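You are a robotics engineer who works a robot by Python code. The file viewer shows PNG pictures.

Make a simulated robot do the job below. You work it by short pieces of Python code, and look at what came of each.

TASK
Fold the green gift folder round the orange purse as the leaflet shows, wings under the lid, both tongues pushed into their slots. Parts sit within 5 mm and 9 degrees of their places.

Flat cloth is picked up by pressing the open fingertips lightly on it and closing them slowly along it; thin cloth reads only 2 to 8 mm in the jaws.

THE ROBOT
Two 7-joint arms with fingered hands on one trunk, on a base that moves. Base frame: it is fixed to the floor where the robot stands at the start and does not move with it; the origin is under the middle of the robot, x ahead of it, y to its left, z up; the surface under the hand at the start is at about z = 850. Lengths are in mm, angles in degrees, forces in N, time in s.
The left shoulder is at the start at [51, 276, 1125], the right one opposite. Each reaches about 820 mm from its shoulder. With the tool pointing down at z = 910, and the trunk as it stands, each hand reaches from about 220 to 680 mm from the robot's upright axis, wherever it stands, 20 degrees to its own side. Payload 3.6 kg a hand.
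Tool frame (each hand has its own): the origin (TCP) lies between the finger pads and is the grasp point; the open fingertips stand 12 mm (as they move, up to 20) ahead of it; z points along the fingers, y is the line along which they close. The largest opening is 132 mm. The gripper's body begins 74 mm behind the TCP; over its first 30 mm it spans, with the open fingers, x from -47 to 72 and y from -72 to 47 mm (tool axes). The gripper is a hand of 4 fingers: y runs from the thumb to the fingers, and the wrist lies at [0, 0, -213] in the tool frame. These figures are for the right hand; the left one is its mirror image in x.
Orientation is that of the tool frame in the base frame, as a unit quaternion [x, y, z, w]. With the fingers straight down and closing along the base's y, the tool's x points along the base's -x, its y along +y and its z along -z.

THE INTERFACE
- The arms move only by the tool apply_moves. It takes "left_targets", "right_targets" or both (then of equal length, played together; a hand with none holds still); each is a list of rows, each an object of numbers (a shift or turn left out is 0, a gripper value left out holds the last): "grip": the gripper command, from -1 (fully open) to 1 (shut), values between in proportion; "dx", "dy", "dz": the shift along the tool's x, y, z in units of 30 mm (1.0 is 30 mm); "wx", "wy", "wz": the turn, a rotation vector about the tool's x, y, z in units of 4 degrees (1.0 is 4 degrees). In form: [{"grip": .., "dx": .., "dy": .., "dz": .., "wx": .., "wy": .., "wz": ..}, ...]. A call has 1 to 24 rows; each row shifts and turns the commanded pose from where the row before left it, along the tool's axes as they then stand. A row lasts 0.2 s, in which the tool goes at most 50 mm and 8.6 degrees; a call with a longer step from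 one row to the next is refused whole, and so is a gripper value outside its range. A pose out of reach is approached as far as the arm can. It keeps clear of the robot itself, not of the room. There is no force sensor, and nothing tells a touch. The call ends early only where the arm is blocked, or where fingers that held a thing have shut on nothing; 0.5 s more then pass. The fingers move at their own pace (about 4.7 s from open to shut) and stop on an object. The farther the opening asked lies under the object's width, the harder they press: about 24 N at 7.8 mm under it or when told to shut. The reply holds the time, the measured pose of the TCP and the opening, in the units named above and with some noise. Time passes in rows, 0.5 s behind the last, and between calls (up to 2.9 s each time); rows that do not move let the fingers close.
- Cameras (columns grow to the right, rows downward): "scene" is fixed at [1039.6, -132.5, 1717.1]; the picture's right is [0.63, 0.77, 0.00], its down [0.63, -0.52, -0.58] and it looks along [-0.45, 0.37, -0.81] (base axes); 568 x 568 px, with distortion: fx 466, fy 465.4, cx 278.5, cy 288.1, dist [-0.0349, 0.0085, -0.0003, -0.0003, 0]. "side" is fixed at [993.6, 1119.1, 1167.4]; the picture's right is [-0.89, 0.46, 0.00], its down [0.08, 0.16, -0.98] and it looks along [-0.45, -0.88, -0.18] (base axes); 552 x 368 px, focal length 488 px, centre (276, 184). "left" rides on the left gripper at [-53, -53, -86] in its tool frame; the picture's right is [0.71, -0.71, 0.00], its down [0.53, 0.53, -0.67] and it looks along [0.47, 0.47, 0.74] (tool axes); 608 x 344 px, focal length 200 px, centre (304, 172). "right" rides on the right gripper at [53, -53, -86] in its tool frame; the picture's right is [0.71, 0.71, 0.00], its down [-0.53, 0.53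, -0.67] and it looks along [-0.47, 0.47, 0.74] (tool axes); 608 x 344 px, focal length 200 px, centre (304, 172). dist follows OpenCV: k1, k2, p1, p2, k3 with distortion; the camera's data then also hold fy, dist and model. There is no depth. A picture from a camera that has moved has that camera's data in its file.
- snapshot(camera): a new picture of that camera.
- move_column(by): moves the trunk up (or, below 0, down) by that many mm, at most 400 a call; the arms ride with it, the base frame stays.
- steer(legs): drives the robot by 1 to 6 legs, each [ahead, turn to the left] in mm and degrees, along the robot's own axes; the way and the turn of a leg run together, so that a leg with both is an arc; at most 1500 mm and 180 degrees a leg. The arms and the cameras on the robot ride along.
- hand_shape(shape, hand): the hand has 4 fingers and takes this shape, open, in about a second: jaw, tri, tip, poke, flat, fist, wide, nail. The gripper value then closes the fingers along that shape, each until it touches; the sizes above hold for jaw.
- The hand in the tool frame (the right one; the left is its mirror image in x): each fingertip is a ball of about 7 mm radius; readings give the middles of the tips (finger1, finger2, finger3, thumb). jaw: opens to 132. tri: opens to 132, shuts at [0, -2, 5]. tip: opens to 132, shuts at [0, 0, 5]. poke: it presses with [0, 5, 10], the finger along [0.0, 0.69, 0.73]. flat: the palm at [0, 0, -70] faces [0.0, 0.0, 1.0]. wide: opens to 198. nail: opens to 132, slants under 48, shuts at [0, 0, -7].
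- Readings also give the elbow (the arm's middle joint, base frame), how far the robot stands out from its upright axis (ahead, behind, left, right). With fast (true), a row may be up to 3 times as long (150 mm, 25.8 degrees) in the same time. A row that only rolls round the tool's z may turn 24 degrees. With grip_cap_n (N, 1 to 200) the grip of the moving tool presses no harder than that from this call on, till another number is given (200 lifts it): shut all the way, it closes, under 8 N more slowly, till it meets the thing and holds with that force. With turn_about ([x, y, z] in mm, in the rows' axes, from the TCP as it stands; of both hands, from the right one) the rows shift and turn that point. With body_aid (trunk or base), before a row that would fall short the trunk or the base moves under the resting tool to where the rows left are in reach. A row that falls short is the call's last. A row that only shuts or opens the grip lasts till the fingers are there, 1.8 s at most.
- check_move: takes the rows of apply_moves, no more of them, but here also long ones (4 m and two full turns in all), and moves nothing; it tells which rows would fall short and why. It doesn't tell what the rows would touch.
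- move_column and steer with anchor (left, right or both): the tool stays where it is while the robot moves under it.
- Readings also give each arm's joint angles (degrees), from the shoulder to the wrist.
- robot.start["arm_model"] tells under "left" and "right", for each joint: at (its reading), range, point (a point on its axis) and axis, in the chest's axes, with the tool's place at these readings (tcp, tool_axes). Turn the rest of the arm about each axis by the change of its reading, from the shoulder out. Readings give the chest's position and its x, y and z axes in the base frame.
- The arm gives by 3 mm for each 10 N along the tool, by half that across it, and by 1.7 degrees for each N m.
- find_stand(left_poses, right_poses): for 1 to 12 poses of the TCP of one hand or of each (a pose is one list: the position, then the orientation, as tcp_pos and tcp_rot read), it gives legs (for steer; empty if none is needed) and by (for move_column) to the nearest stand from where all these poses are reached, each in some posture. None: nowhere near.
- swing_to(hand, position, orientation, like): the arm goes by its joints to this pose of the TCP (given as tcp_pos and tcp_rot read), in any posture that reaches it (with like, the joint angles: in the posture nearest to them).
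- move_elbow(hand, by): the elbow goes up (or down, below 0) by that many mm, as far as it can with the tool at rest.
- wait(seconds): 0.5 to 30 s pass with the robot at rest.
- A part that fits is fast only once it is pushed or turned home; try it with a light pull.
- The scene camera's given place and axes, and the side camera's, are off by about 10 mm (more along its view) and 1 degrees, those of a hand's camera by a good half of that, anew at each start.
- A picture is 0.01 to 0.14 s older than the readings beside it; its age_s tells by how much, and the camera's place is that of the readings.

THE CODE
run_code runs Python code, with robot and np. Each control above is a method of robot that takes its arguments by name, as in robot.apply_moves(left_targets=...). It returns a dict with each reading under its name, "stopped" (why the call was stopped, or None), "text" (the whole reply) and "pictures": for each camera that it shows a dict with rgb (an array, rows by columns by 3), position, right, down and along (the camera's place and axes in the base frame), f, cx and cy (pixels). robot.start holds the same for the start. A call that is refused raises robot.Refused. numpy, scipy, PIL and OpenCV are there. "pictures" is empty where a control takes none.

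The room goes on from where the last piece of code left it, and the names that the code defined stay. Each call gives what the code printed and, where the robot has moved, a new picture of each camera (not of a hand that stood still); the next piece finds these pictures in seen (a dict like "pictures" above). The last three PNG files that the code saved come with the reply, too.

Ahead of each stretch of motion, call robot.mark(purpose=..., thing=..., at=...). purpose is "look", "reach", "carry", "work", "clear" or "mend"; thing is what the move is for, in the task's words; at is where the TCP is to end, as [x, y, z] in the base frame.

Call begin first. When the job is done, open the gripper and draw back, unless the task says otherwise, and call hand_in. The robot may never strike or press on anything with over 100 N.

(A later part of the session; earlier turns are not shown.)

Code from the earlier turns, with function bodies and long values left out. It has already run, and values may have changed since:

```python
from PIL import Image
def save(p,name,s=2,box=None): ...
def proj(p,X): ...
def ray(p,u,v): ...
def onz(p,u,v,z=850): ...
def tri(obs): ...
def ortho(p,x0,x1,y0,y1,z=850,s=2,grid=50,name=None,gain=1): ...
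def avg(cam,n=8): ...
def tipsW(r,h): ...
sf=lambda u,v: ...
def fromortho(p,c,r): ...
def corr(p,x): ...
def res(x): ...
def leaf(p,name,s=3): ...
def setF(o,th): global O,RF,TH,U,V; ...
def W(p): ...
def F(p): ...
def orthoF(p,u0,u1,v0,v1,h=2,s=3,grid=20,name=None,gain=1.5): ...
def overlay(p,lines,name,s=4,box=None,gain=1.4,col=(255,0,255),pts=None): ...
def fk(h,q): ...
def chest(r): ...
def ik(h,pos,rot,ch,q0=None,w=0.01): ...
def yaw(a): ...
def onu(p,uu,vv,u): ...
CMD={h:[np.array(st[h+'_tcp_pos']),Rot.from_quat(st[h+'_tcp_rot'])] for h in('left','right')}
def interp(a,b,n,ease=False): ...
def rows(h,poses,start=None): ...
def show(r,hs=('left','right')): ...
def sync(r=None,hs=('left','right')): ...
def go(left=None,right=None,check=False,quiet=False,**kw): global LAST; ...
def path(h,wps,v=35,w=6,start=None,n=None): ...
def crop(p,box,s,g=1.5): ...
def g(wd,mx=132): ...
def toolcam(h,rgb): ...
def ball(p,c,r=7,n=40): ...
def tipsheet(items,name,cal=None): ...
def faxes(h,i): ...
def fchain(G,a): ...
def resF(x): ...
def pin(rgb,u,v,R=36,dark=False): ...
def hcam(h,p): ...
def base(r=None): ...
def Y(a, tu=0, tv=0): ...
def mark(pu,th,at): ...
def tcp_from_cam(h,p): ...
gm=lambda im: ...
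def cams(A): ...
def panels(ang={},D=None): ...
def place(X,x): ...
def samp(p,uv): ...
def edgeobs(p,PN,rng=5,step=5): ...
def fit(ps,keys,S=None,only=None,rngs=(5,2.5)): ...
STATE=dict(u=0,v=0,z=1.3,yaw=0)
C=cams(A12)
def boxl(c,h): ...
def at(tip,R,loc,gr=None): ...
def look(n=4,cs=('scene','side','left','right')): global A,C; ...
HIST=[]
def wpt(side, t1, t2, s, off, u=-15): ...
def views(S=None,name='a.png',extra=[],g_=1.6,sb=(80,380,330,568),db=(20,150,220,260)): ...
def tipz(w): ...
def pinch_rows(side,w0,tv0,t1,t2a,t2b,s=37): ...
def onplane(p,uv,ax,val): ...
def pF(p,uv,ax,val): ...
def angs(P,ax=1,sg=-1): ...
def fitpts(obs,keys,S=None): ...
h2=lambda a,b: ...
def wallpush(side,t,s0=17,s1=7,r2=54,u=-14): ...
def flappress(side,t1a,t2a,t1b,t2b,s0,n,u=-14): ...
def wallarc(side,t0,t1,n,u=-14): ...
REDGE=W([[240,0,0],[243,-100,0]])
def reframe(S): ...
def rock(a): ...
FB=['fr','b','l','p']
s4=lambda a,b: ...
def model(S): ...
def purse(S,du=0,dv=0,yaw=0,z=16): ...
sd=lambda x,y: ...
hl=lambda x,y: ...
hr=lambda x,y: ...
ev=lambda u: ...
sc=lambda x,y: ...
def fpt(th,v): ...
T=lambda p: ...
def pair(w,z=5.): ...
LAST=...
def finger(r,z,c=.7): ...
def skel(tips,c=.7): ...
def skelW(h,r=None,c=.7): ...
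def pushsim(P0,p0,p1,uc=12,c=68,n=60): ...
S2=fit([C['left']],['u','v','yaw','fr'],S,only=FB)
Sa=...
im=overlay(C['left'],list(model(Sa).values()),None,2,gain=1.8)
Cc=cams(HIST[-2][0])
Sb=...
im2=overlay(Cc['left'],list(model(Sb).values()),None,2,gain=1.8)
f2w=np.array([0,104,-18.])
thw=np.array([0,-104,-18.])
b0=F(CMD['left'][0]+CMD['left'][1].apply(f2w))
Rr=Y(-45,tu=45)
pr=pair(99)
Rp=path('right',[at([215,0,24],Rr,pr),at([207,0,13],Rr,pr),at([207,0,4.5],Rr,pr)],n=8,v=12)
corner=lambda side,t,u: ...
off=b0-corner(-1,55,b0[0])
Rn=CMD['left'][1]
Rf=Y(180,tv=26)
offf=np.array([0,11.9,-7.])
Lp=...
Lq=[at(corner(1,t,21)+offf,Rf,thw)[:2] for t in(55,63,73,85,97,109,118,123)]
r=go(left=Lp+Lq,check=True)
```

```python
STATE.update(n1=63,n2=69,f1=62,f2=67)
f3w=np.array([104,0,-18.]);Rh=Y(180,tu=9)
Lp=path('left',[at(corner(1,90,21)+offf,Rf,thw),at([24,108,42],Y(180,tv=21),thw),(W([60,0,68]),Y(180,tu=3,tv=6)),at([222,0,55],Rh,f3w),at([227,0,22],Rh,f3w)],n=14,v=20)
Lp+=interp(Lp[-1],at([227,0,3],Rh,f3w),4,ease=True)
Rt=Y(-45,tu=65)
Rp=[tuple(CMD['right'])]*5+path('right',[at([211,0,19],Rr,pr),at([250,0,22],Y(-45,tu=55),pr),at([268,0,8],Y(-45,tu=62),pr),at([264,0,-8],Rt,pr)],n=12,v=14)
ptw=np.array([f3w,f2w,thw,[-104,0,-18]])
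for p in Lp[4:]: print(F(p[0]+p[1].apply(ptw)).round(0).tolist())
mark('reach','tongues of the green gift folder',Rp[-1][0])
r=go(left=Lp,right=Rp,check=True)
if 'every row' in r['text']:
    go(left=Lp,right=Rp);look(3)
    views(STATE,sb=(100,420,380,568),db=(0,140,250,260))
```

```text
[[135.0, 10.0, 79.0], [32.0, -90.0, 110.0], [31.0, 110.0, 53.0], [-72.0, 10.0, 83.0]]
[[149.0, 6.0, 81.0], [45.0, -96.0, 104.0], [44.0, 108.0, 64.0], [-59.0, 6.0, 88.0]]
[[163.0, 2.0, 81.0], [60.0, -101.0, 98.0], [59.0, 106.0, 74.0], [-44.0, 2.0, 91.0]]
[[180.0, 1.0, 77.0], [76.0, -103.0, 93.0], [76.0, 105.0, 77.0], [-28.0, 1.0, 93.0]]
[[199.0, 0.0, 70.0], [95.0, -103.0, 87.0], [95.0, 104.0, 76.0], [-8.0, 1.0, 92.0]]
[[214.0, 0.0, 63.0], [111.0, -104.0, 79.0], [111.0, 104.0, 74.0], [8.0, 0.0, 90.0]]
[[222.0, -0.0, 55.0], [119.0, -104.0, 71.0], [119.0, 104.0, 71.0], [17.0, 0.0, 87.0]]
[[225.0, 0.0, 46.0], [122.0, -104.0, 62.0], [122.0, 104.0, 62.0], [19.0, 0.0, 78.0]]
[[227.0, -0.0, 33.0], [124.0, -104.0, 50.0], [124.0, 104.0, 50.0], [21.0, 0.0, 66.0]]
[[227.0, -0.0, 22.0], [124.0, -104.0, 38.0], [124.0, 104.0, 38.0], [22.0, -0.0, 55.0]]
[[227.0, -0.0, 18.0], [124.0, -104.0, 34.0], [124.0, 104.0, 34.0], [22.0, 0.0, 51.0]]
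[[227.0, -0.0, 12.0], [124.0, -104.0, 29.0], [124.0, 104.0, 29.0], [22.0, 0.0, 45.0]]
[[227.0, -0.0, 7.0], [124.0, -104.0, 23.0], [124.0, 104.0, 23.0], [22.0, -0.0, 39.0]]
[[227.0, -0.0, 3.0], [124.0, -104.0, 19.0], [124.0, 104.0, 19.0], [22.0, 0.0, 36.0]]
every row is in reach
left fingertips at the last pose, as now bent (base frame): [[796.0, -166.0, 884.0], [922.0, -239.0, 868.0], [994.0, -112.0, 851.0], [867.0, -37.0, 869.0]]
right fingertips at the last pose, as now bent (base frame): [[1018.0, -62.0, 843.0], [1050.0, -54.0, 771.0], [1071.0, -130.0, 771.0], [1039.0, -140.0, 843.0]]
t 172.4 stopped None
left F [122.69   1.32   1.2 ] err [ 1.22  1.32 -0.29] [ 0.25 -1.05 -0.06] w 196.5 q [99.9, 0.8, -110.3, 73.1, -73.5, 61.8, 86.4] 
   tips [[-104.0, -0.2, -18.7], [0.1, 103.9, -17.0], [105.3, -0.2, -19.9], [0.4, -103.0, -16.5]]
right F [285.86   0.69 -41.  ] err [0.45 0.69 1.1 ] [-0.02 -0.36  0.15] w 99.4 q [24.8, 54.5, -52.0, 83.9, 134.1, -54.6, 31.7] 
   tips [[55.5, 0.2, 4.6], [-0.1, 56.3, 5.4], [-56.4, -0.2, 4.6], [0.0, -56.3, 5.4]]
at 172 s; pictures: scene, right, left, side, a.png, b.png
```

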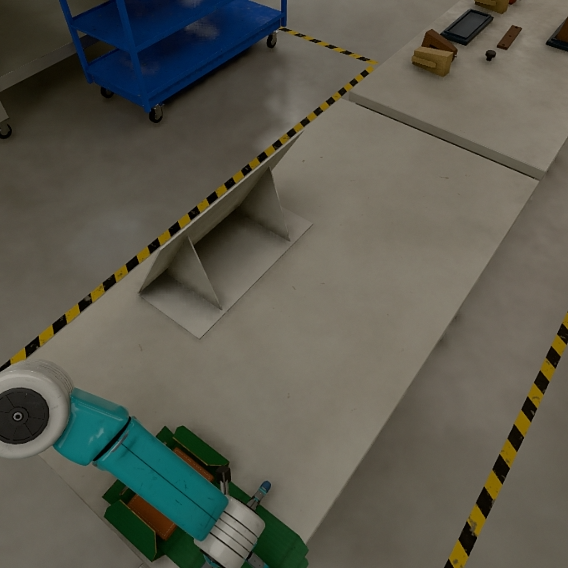

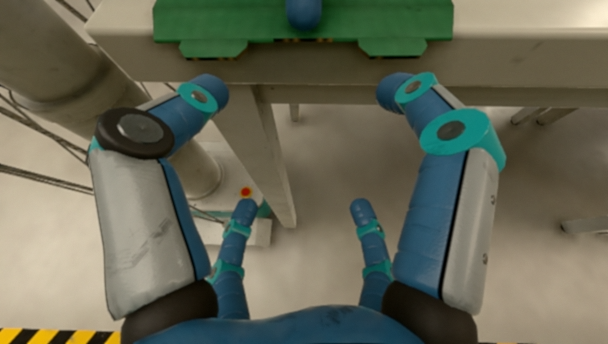

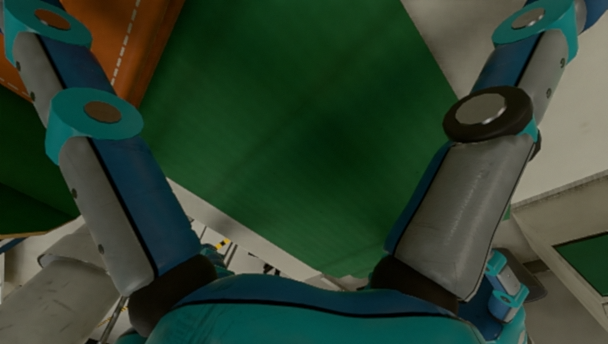

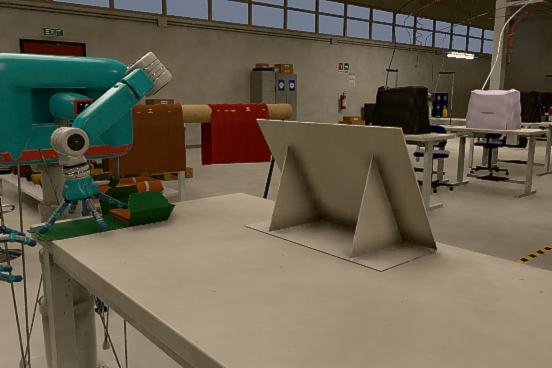

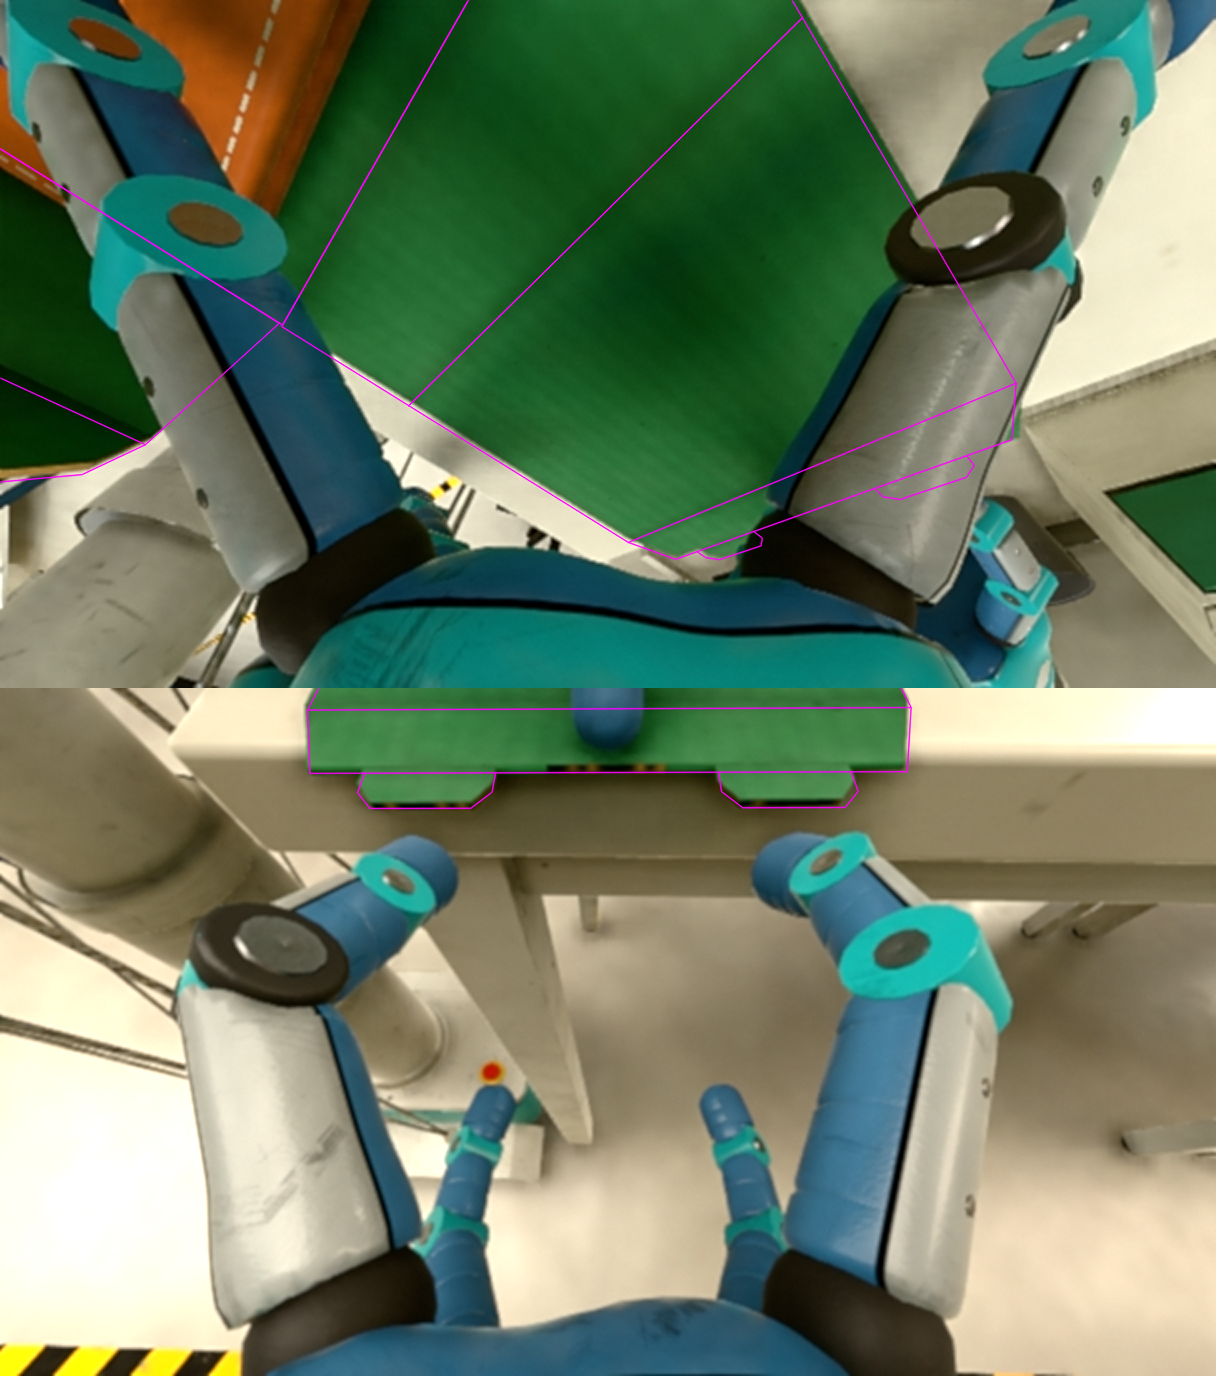

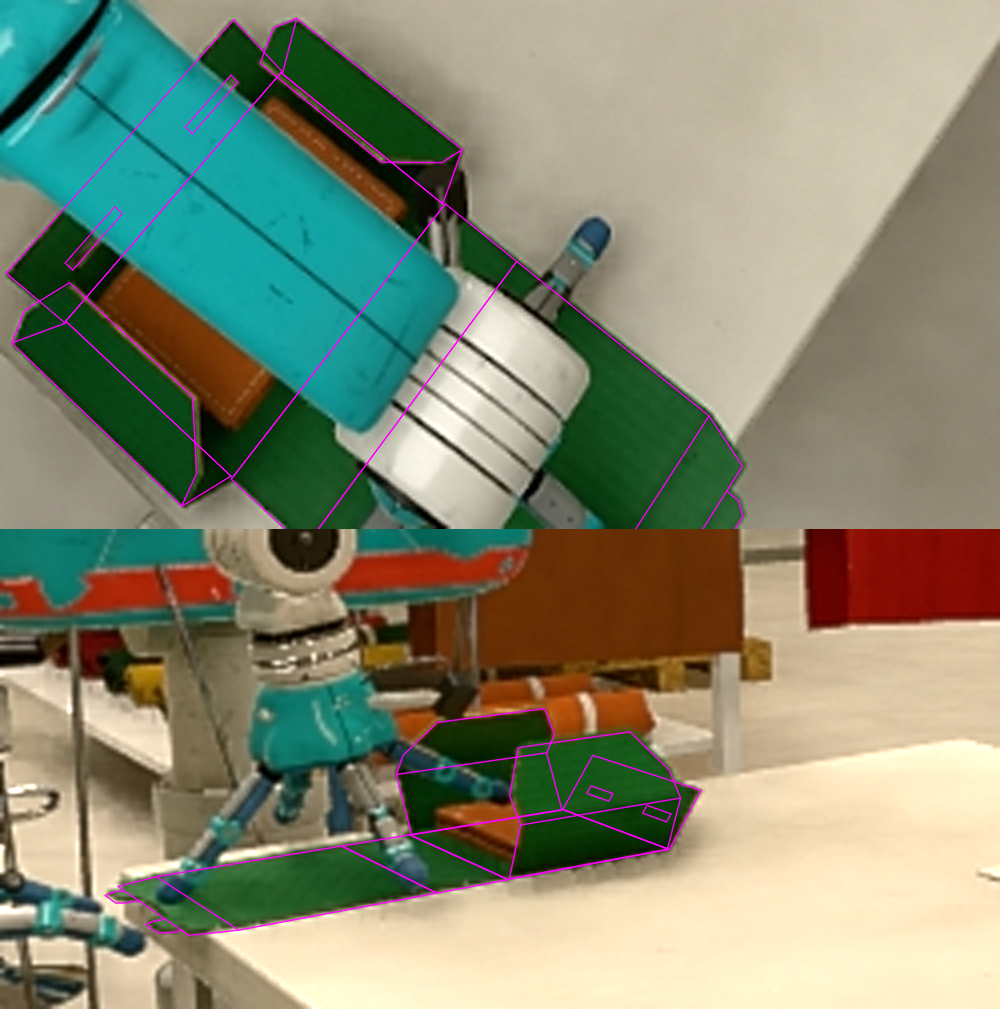

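```python
HT=np.array([239.6,0,1.3])
def tpt(th,s=None,off=7.9):
    def dn(th):
        t=np.radians(th);return np.array([np.cos(t),0,np.sin(t)]),np.array([np.sin(t),0,-np.cos(t)])
    d,n=dn(th);d0,n0=dn(42)
    if s is None: return HT+11.6*d+7.9*n0-1*d0
    return HT+s*d+off*n
Rp=[at(tpt(0)+[.5,0,-1.5],Rt,pr)[:2]]+[at(tpt(th,s),Y(-45,tu=tu),pr)[:2] for th,s,tu in[(8,None,65),(22,None,63),(36,None,60),(50,10.6,56),(64,9.6,52),(78,8.8,48),(91,8.3,45),(102,8,43)]]
Lp=[at([227,0,z],Rh,f3w)[:2] for z in(1.5,0)]
mark('work','tongues of the green gift folder',Rp[-1][0])
r=go(left=Lp,right=Rp,check=True)
if 'every row' in r['text']:
    go(left=Lp,right=Rp);look(3);STATE.update(tn=102,tf=102)
    L=list(model(STATE).values())
    Image.fromarray(np.vstack([overlay(C['right'],L,None,3,(120,0,490,150),1.6),crop(C['right'],(120,0,490,150),3),overlay(C['left'],L,None,6,(280,240,465,300),1.6)])).save('a.png')
    Image.fromarray(np.hstack([overlay(C['scene'],L,None,8,(260,508,330,568)),overlay(C['side'],L,None,8,(0,195,70,255))])).save('b.png')
```

```text
every row is in reach
left fingertips at the last pose, as now bent (base frame): [[795.0, -166.0, 881.0], [922.0, -239.0, 865.0], [995.0, -111.0, 849.0], [867.0, -39.0, 864.0]]
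right fingertips at the last pose, as now bent (base frame): [[1000.0, -68.0, 861.0], [1056.0, -53.0, 807.0], [1077.0, -129.0, 807.0], [1021.0, -144.0, 861.0]]
t 174.5 stopped None
left F [123.74   1.76   0.3 ] err [2.27 1.76 1.81] [ 0.27 -1.86  0.05] w 196.6 q [99.6, 1.1, -110.4, 73.5, -73.8, 60.9, 86.6] 
   tips [[-104.0, -0.2, -18.7], [0.1, 103.9, -17.0], [105.3, -0.2, -19.9], [0.4, -103.0, -16.5]]
right F [279.83  -0.15 -12.3 ] err [ 1.54 -0.15  0.52] [ 0.04  0.1  -0.04] w 99.9 q [40.5, 65.1, -66.5, 103.9, 109.2, -42.7, 67.4] 
   tips [[56.6, 0.5, 4.4], [-0.1, 56.3, 5.4], [-56.4, -0.2, 4.6], [0.5, -59.1, 5.0]]
at 175 s; pictures: scene, right, side, a.png, b.png
```

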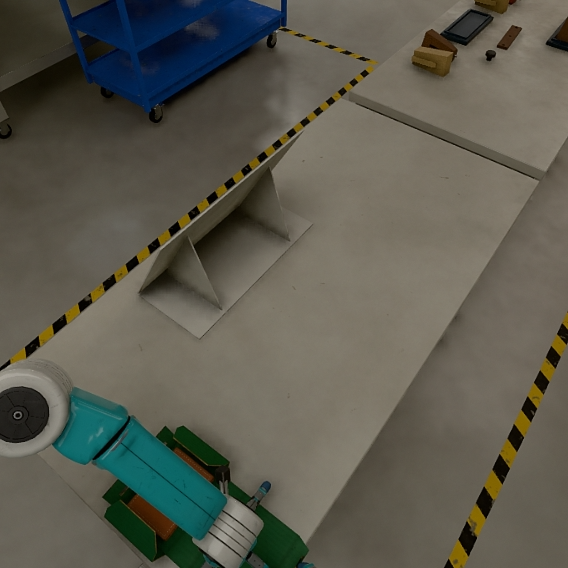

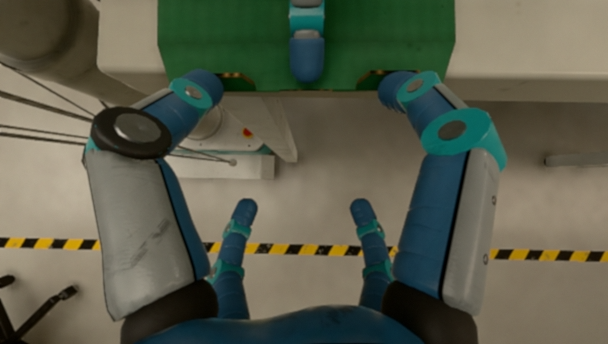

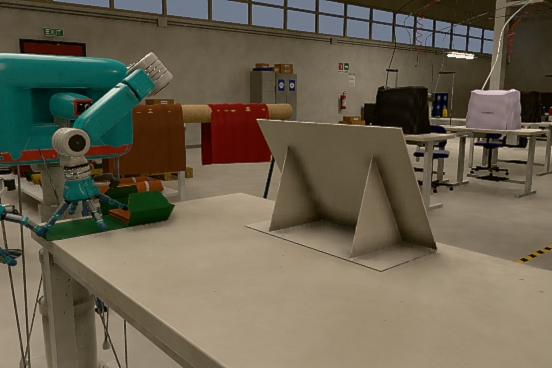

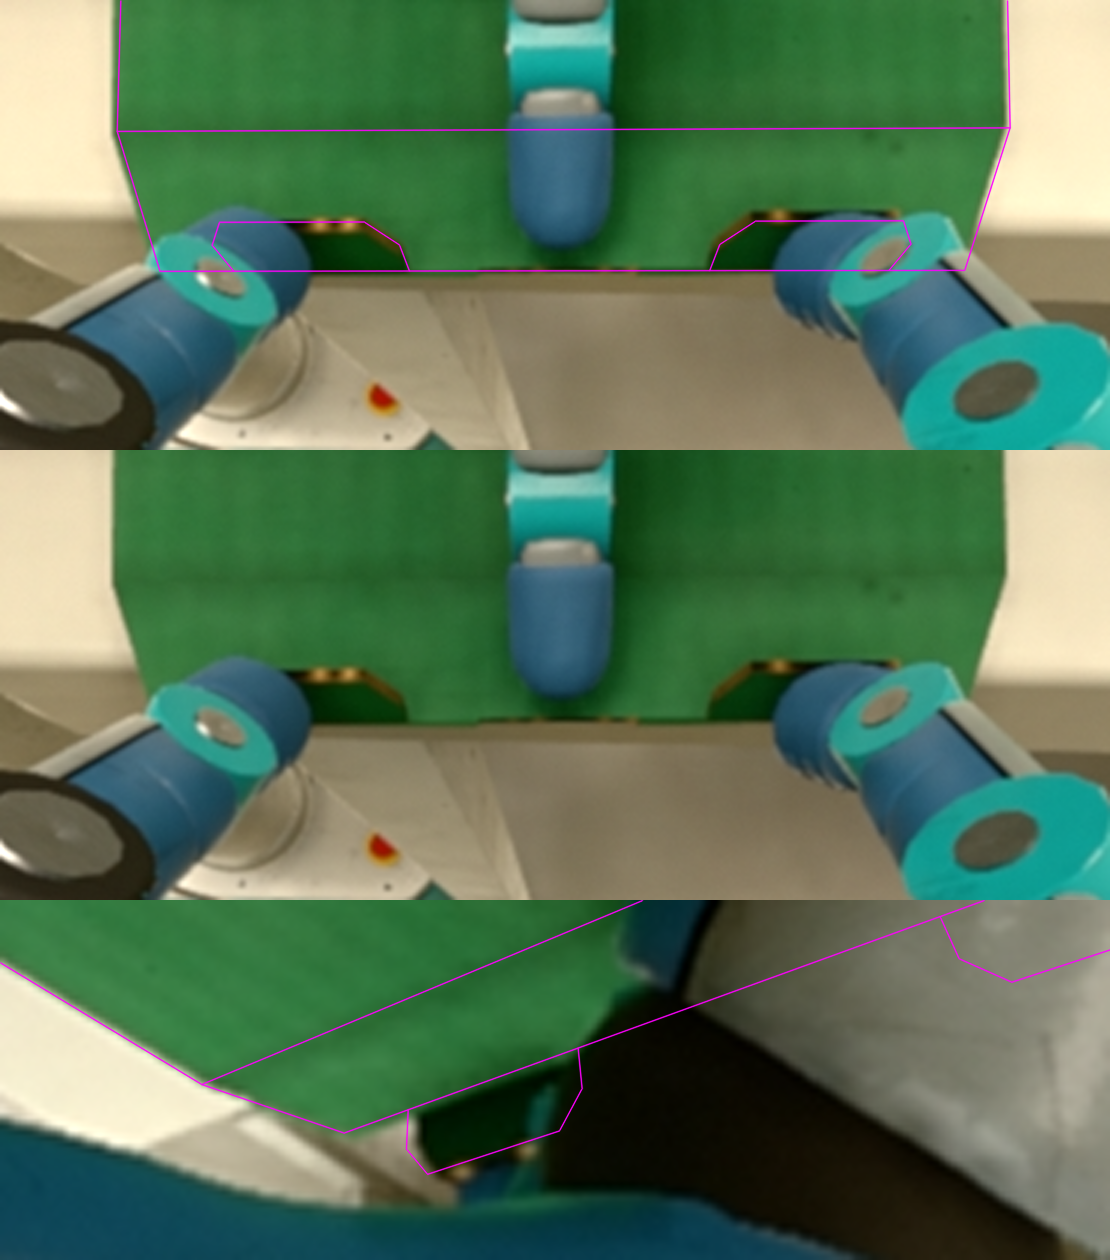

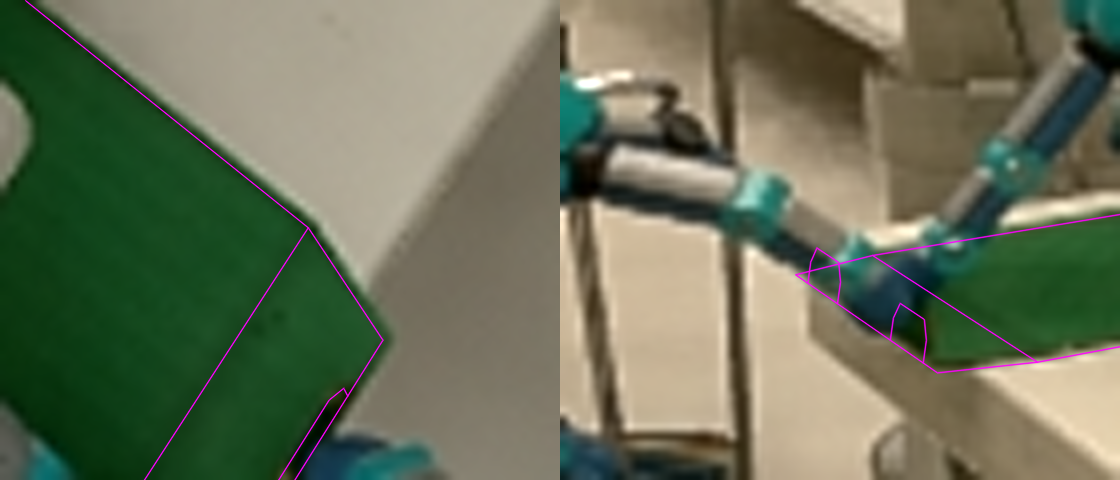

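```python
Rp=interp(CMD['right'],at([257,0,3],Rr,pr),3)
mark('clear','tongues of the green gift folder',Rp[-1][0])
go(right=Rp);look(3)
def tview(S):
    L=list(model(S).values())
    Image.fromarray(np.vstack([overlay(C['right'],L,None,3,(120,0,490,150),1.6),crop(C['right'],(120,0,490,150),3),overlay(C['left'],L,None,6,(280,240,465,300),1.6)])).save('a.png')
    Image.fromarray(np.hstack([overlay(C['scene'],L,None,8,(260,508,330,568)),overlay(C['side'],L,None,8,(0,195,70,255))])).save('b.png')
tview({**STATE,'tn':50,'tf':53})
```

```text
t 176.1 stopped None
right F [288.59   0.05 -19.6 ] err [-0.2   0.05  2.11] [ 0.05 -0.27  0.16] w 100.4 q [37.8, 64.6, -64.6, 101.2, 112.6, -43.5, 61.5] 
   tips [[57.8, 0.3, 5.1], [-0.1, 56.3, 5.4], [-56.4, -0.2, 4.6], [-0.3, -56.2, 5.0]]
at 176 s; pictures: scene, right, side, a.png, b.png
```

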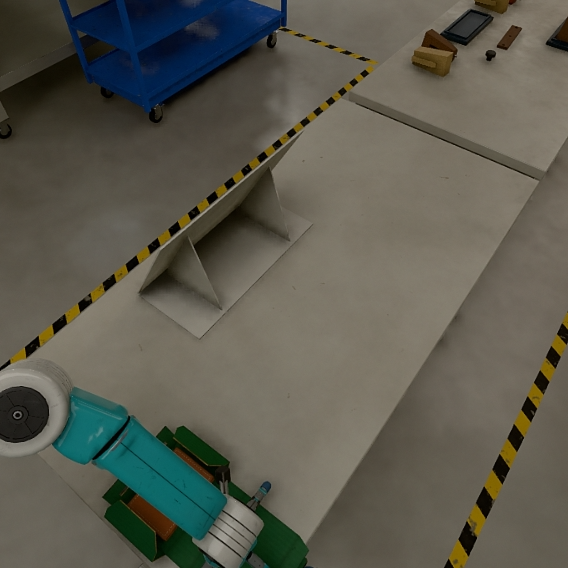

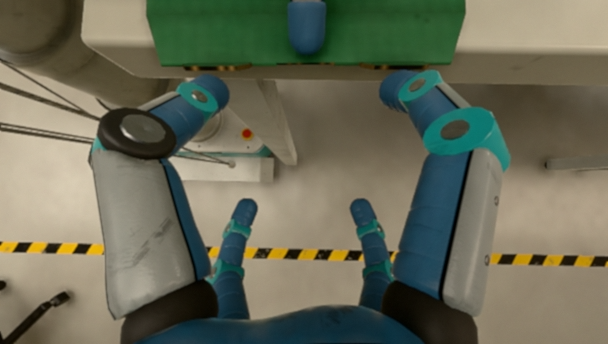

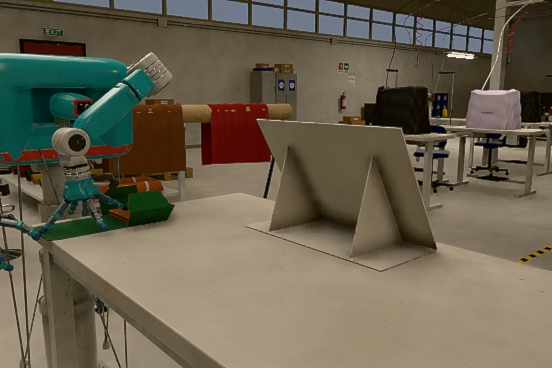

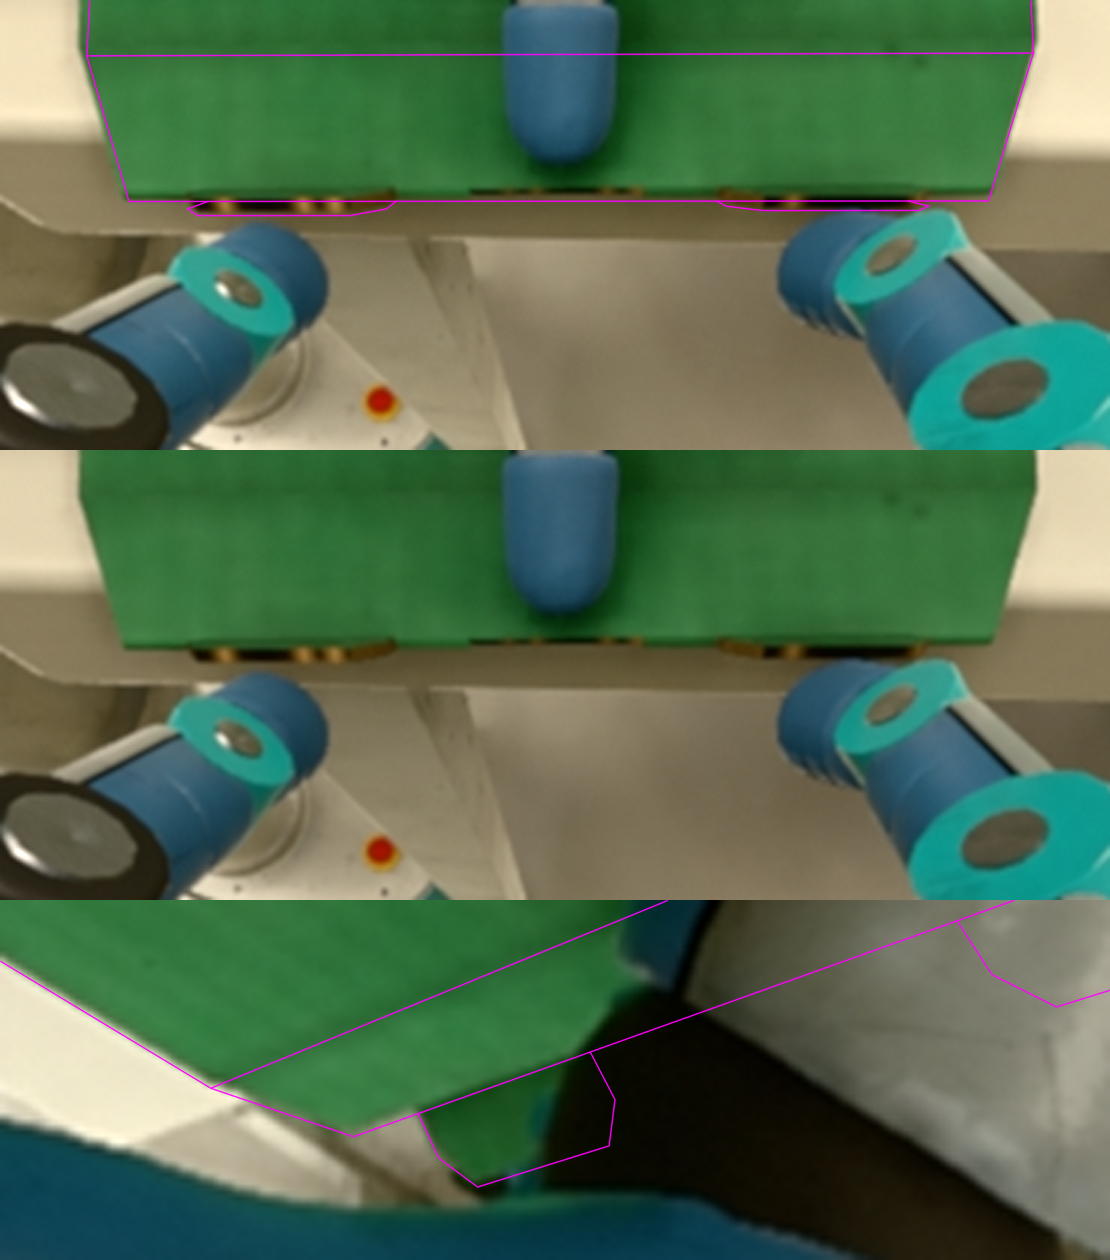

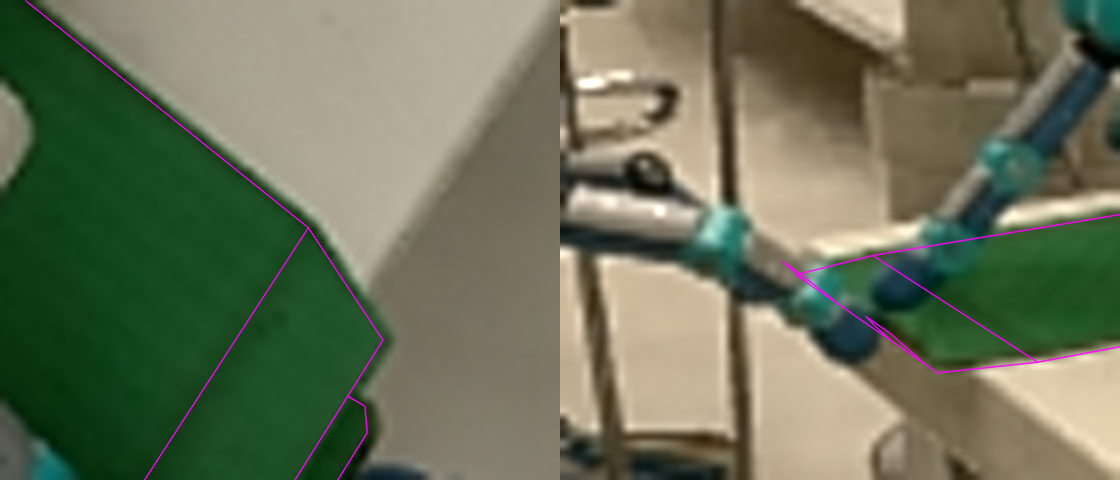

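```python
def tpt2(th):
    t=np.radians(th);return HT+11.2*np.array([np.cos(t),0,np.sin(t)])+[7.9,0,0]
Rp=[at(tpt2(th),Rr,pr)[:2] for th in(45,60,76,92)]+[at(tpt(th,s),Y(-45,tu=tu),pr)[:2] for th,s,tu in[(110,10.3,43),(128,9.3,40),(145,8.4,37),(160,7.8,34),(172,7.5,33),(178,7.5,33)]]
mark('work','tongues of the green gift folder',Rp[-1][0])
r=go(right=Rp,check=True)
if 'every row' in r['text']:
    go(right=Rp);look(3);tview({**STATE,'tn':175,'tf':175});print(F(tipsW(LAST,'right')))
```

```text
every row is in reach
right fingertips at the last pose, as now bent (base frame): [[986.0, -70.0, 861.0], [1051.0, -54.0, 817.0], [1072.0, -130.0, 817.0], [1008.0, -148.0, 860.0]]
t 178.5 stopped None
right F [268.89  -1.11  -6.3 ] err [ 0.28 -1.11  1.81] [ 0.03  0.18 -0.01] w 100.7 q [49.9, 64.5, -74.4, 109.2, 94.1, -43.8, 87.2] 
   tips [[57.8, 0.3, 5.1], [-0.1, 56.3, 5.4], [-56.4, -0.2, 4.6], [-0.5, -57.4, 5.7]]
[[232.08  39.97  11.7 ]
 [299.32  38.64 -32.62]
 [299.63 -41.12 -31.92]
 [232.09 -42.05  10.92]]
at 179 s; pictures: scene, right, side, a.png, b.png
```

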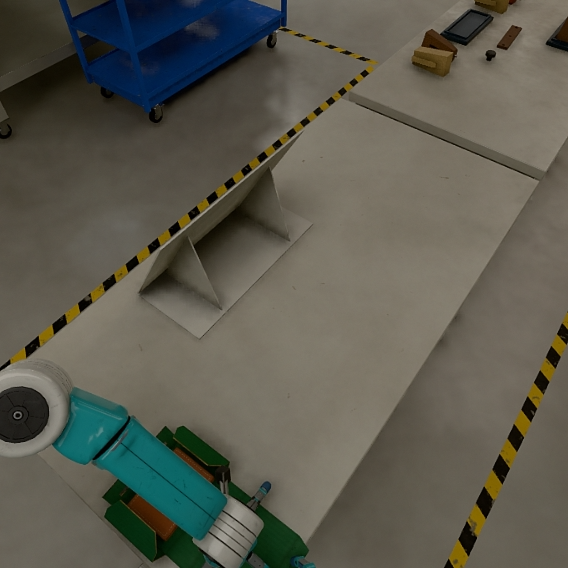

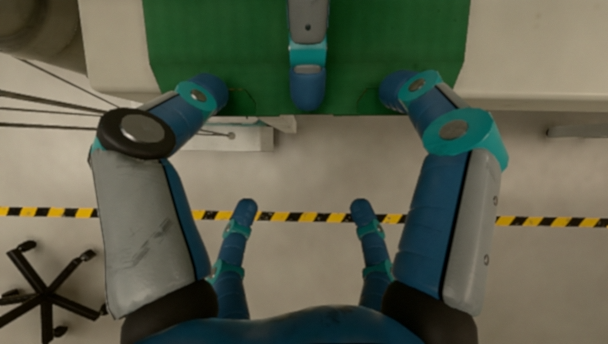

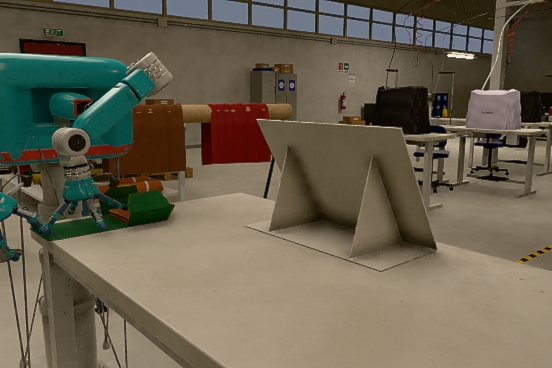

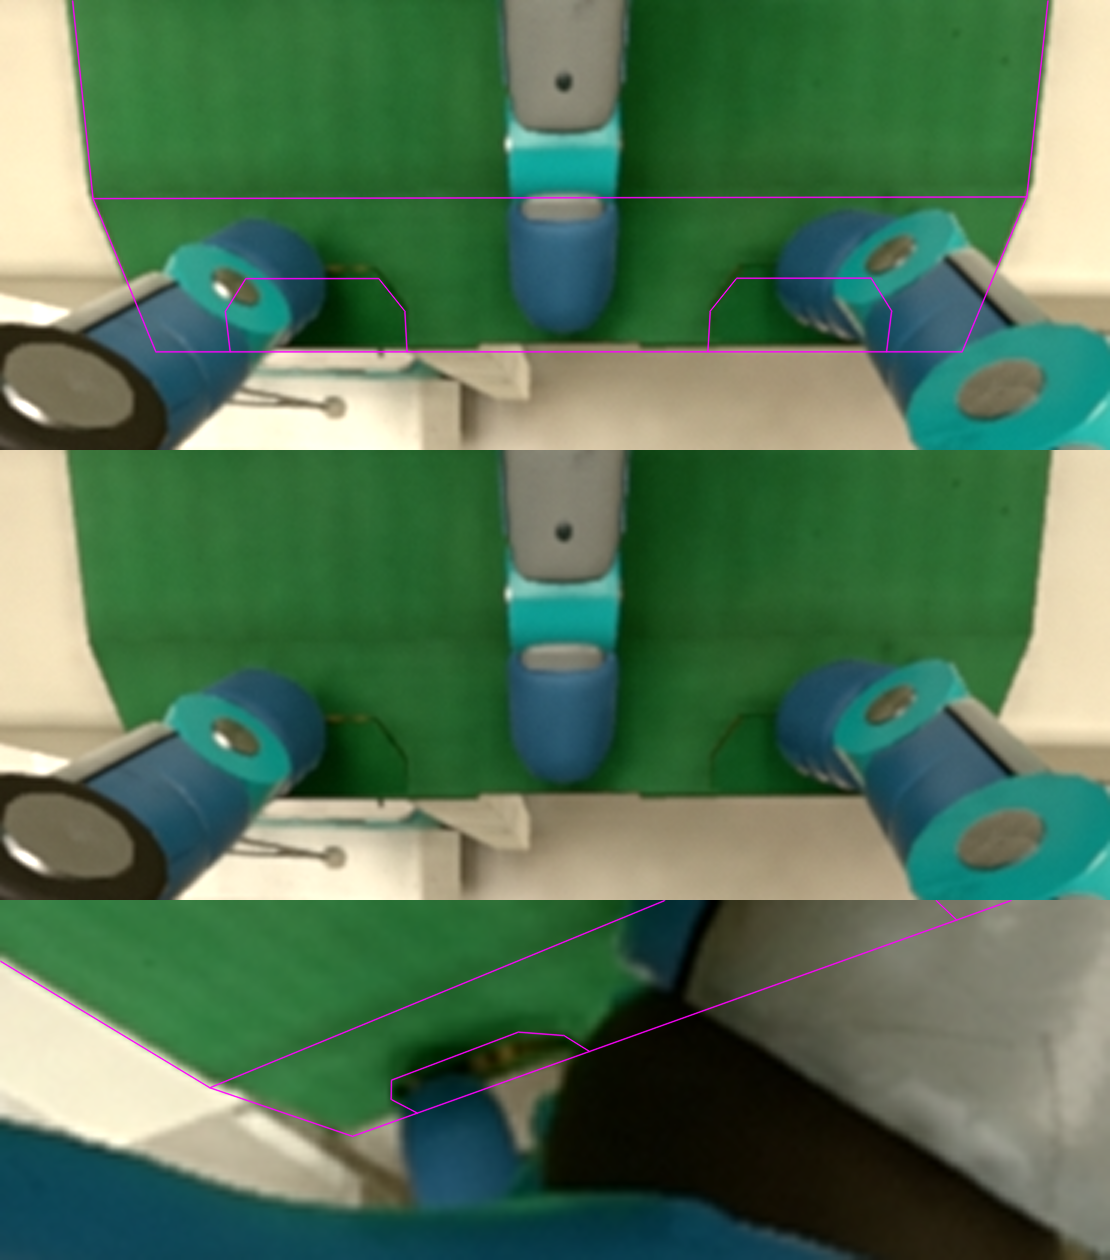

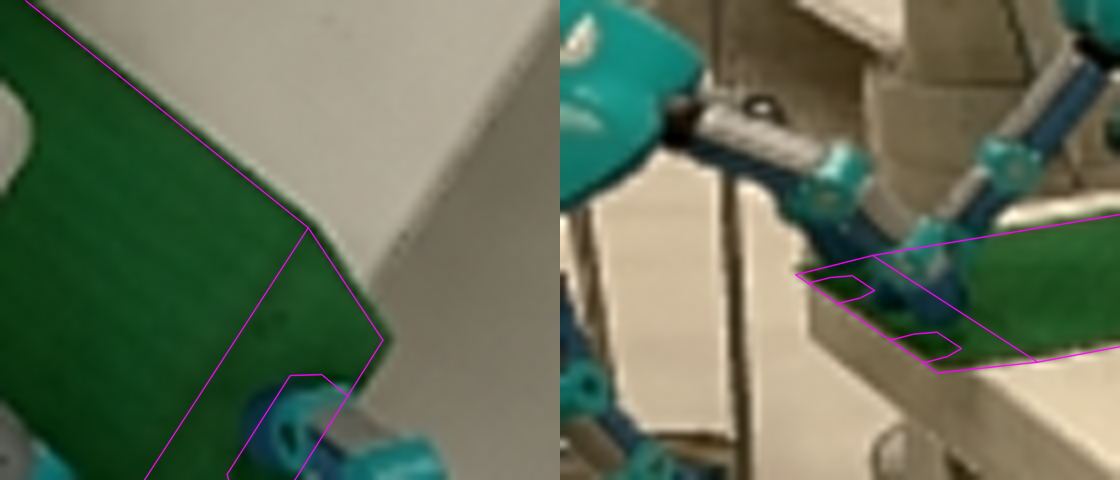

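```python
R33=Y(-45,tu=33)
Rp=[at([232.4,0,7.2],R33,pr)[:2]]*2
mark('work','tongues of the green gift folder',Rp[-1][0]);go(right=Rp,quiet=True)
Rp=path('right',[at([237,0,17],R33,pr),at([250,0,17],Y(-45,tu=45),pr),at([255,0,4],Y(-45,tu=57),pr),at([250,0,-7],Y(-45,tu=68),pr)],n=10,v=8)
Rh2=Y(180,tu=18)
Lp=[tuple(CMD['left'])]*3+path('left',[at([226,0,16],Y(180,tu=11),f3w),at([200,0,22],Y(180,tu=16),f3w),at([179,0,16],Rh2,f3w),at([178,0,1],Rh2,f3w)],n=8,v=12)
mark('reach','flap of the green gift folder',Rp[-1][0])
r=go(left=Lp,right=Rp,check=True)
if 'every row' in r['text']:
    go(left=Lp,right=Rp);look(3);STATE.update(tn=88,tf=88);tview(STATE);print(F(tipsW(LAST,'right')))
```

```text
every row is in reach
left fingertips at the last pose, as now bent (base frame): [[756.0, -176.0, 914.0], [878.0, -251.0, 882.0], [948.0, -124.0, 850.0], [824.0, -51.0, 881.0]]
right fingertips at the last pose, as now bent (base frame): [[1004.0, -66.0, 845.0], [1033.0, -59.0, 770.0], [1054.0, -135.0, 770.0], [1025.0, -145.0, 845.0]]
t 182.1 stopped None
left F [75.7 -0.7 18.2] err [ 2.17 -0.7   2.18] [-0.09 -1.29 -0.02] w 195.9 q [100.4, 4.4, -109.5, 78.1, -75.2, 70.7, 88.1] 
   tips [[-104.0, -0.2, -18.7], [0.1, 103.9, -17.0], [104.4, -0.4, -17.5], [0.4, -103.0, -16.5]]
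right F [270.87  -0.3  -40.8 ] err [ 1.27 -0.3   1.37] [0.17 0.04 0.29] w 99.4 q [24.4, 52.2, -51.8, 82.6, 136.3, -55.1, 29.3] 
   tips [[56.5, -0.5, 4.5], [-0.1, 56.3, 5.4], [-56.4, -0.2, 4.6], [0.1, -56.9, 4.4]]
[[251.43  39.09  -4.98]
 [280.57  39.61 -79.69]
 [281.67 -40.15 -79.5 ]
 [251.93 -40.67  -5.19]]
at 182 s; pictures: scene, right, left, side, a.png, b.png
```

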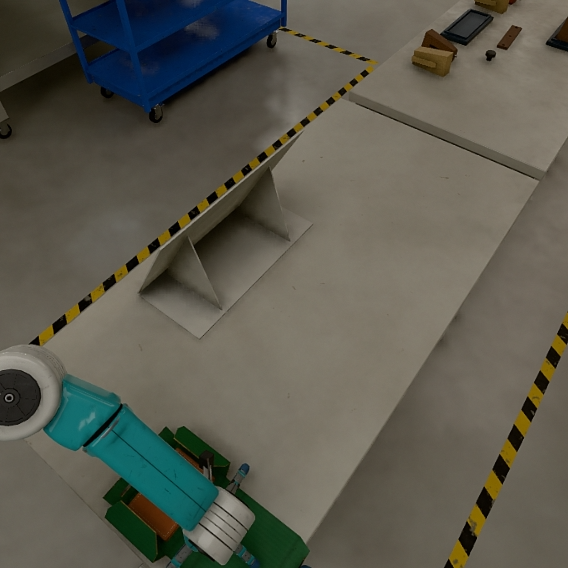

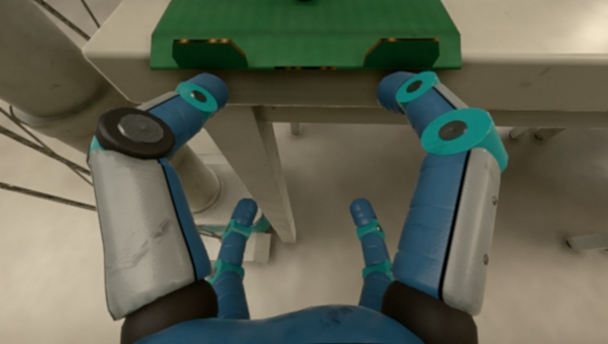

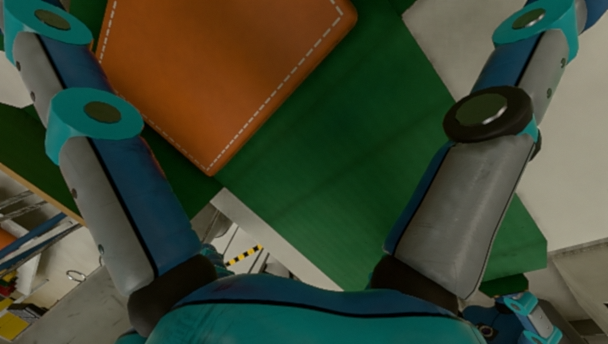

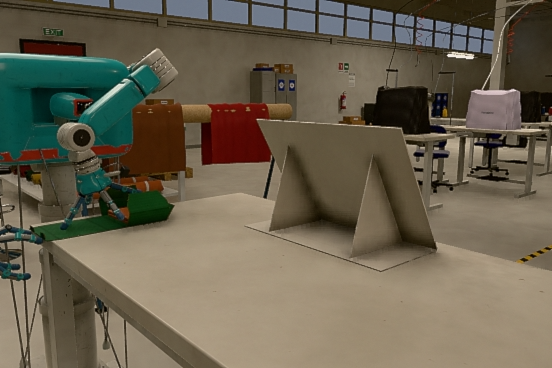

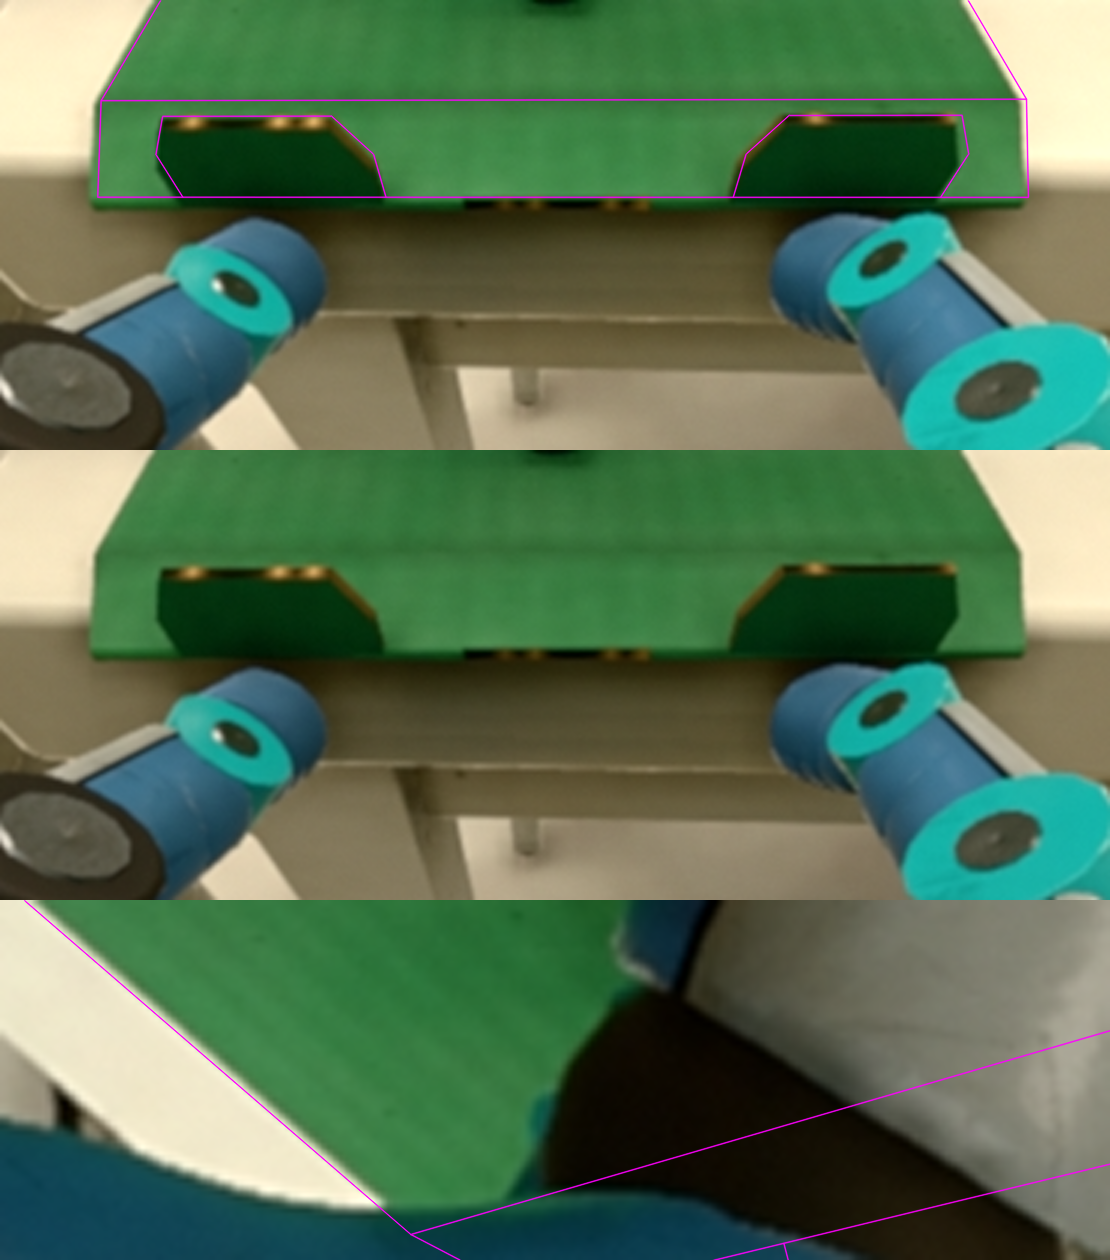

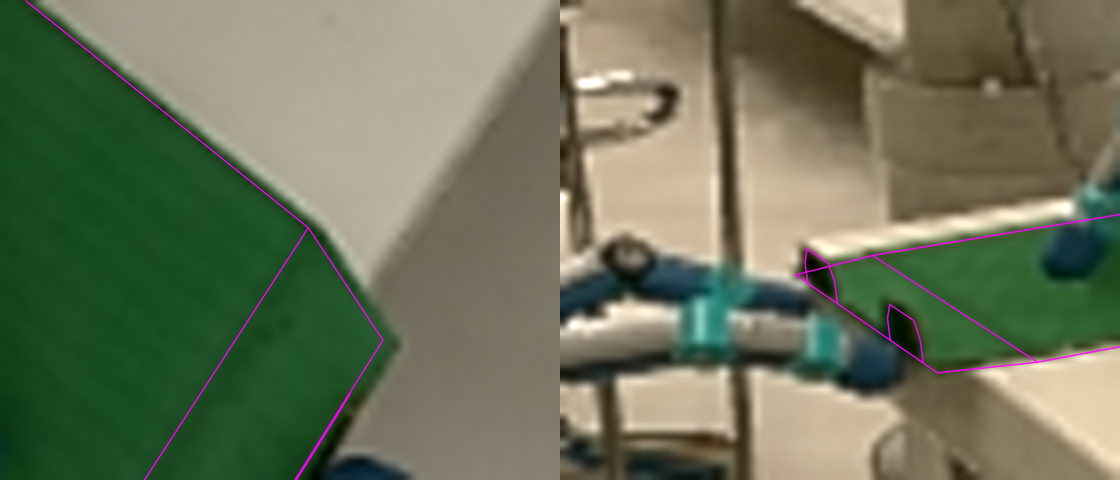

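```python
S=fit([C['left'],C['right']],['u','v','yaw','tn','tf'],STATE,only=FB+['tn','tf'])
HP=np.array([216.4,0,1.3])
def dn(th):
    t=np.radians(th);return np.array([np.cos(t),0,np.sin(t)]),np.array([np.sin(t),0,-np.cos(t)])
def ppt(th,s=None):
    d,n=dn(th);d0,n0=dn(39)
    if s is None: return HP+24.3*d+7.9*n0-1*d0
    return HP+s*d+7.9*n
R68=Y(-45,tu=68)
Rp=[at(ppt(0)+[.5,0,-1.5],R68,pr)[:2]]+[at(ppt(th,s),Y(-45,tu=tu),pr)[:2] for th,s,tu in[(7,None,68),(19,None,66),(33,None,63),(48,22.6,60),(64,21,56),(80,19.6,52),(96,18.2,48),(112,16.8,44),(127,15.6,41),(139,14.8,39),(146,14.4,38)]]
mark('work','flap of the green gift folder',Rp[-1][0])
r=go(right=Rp,check=True)
if 'every row' in r['text']:
    go(right=Rp);look(3);S['p']=146;tview(S);views(S,'c.png',sb=(200,480,380,568),db=(0,170,150,260));print(F(tipsW(LAST,'right')))
```

```text
{'u': 3.53, 'v': 0.92, 'yaw': 0.19, 'tn': 87.54, 'tf': 100.73} [54, 0] med 0.2
every row is in reach
right fingertips at the last pose, as now bent (base frame): [[964.0, -77.0, 867.0], [1025.0, -61.0, 818.0], [1046.0, -137.0, 818.0], [986.0, -155.0, 867.0]]
t 185.0 stopped None
right F [245.06  -0.32  -2.3 ] err [ 1.62 -0.32  2.45] [ 0.09  0.33 -0.47] w 100.5 q [51.8, 63.1, -77.6, 108.4, 99.9, -38.2, 83.6] 
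   tips [[58.0, 0.4, 4.6], [-0.1, 56.3, 5.4], [-56.4, -0.2, 4.6], [-0.2, -57.9, 4.7]]
[[210.6   41.23  19.41]
 [273.32  39.24 -31.21]
 [273.06 -40.52 -30.62]
 [209.81 -41.14  19.26]]
at 185 s; pictures: scene, right, side, a.png, c.png, b.png
```

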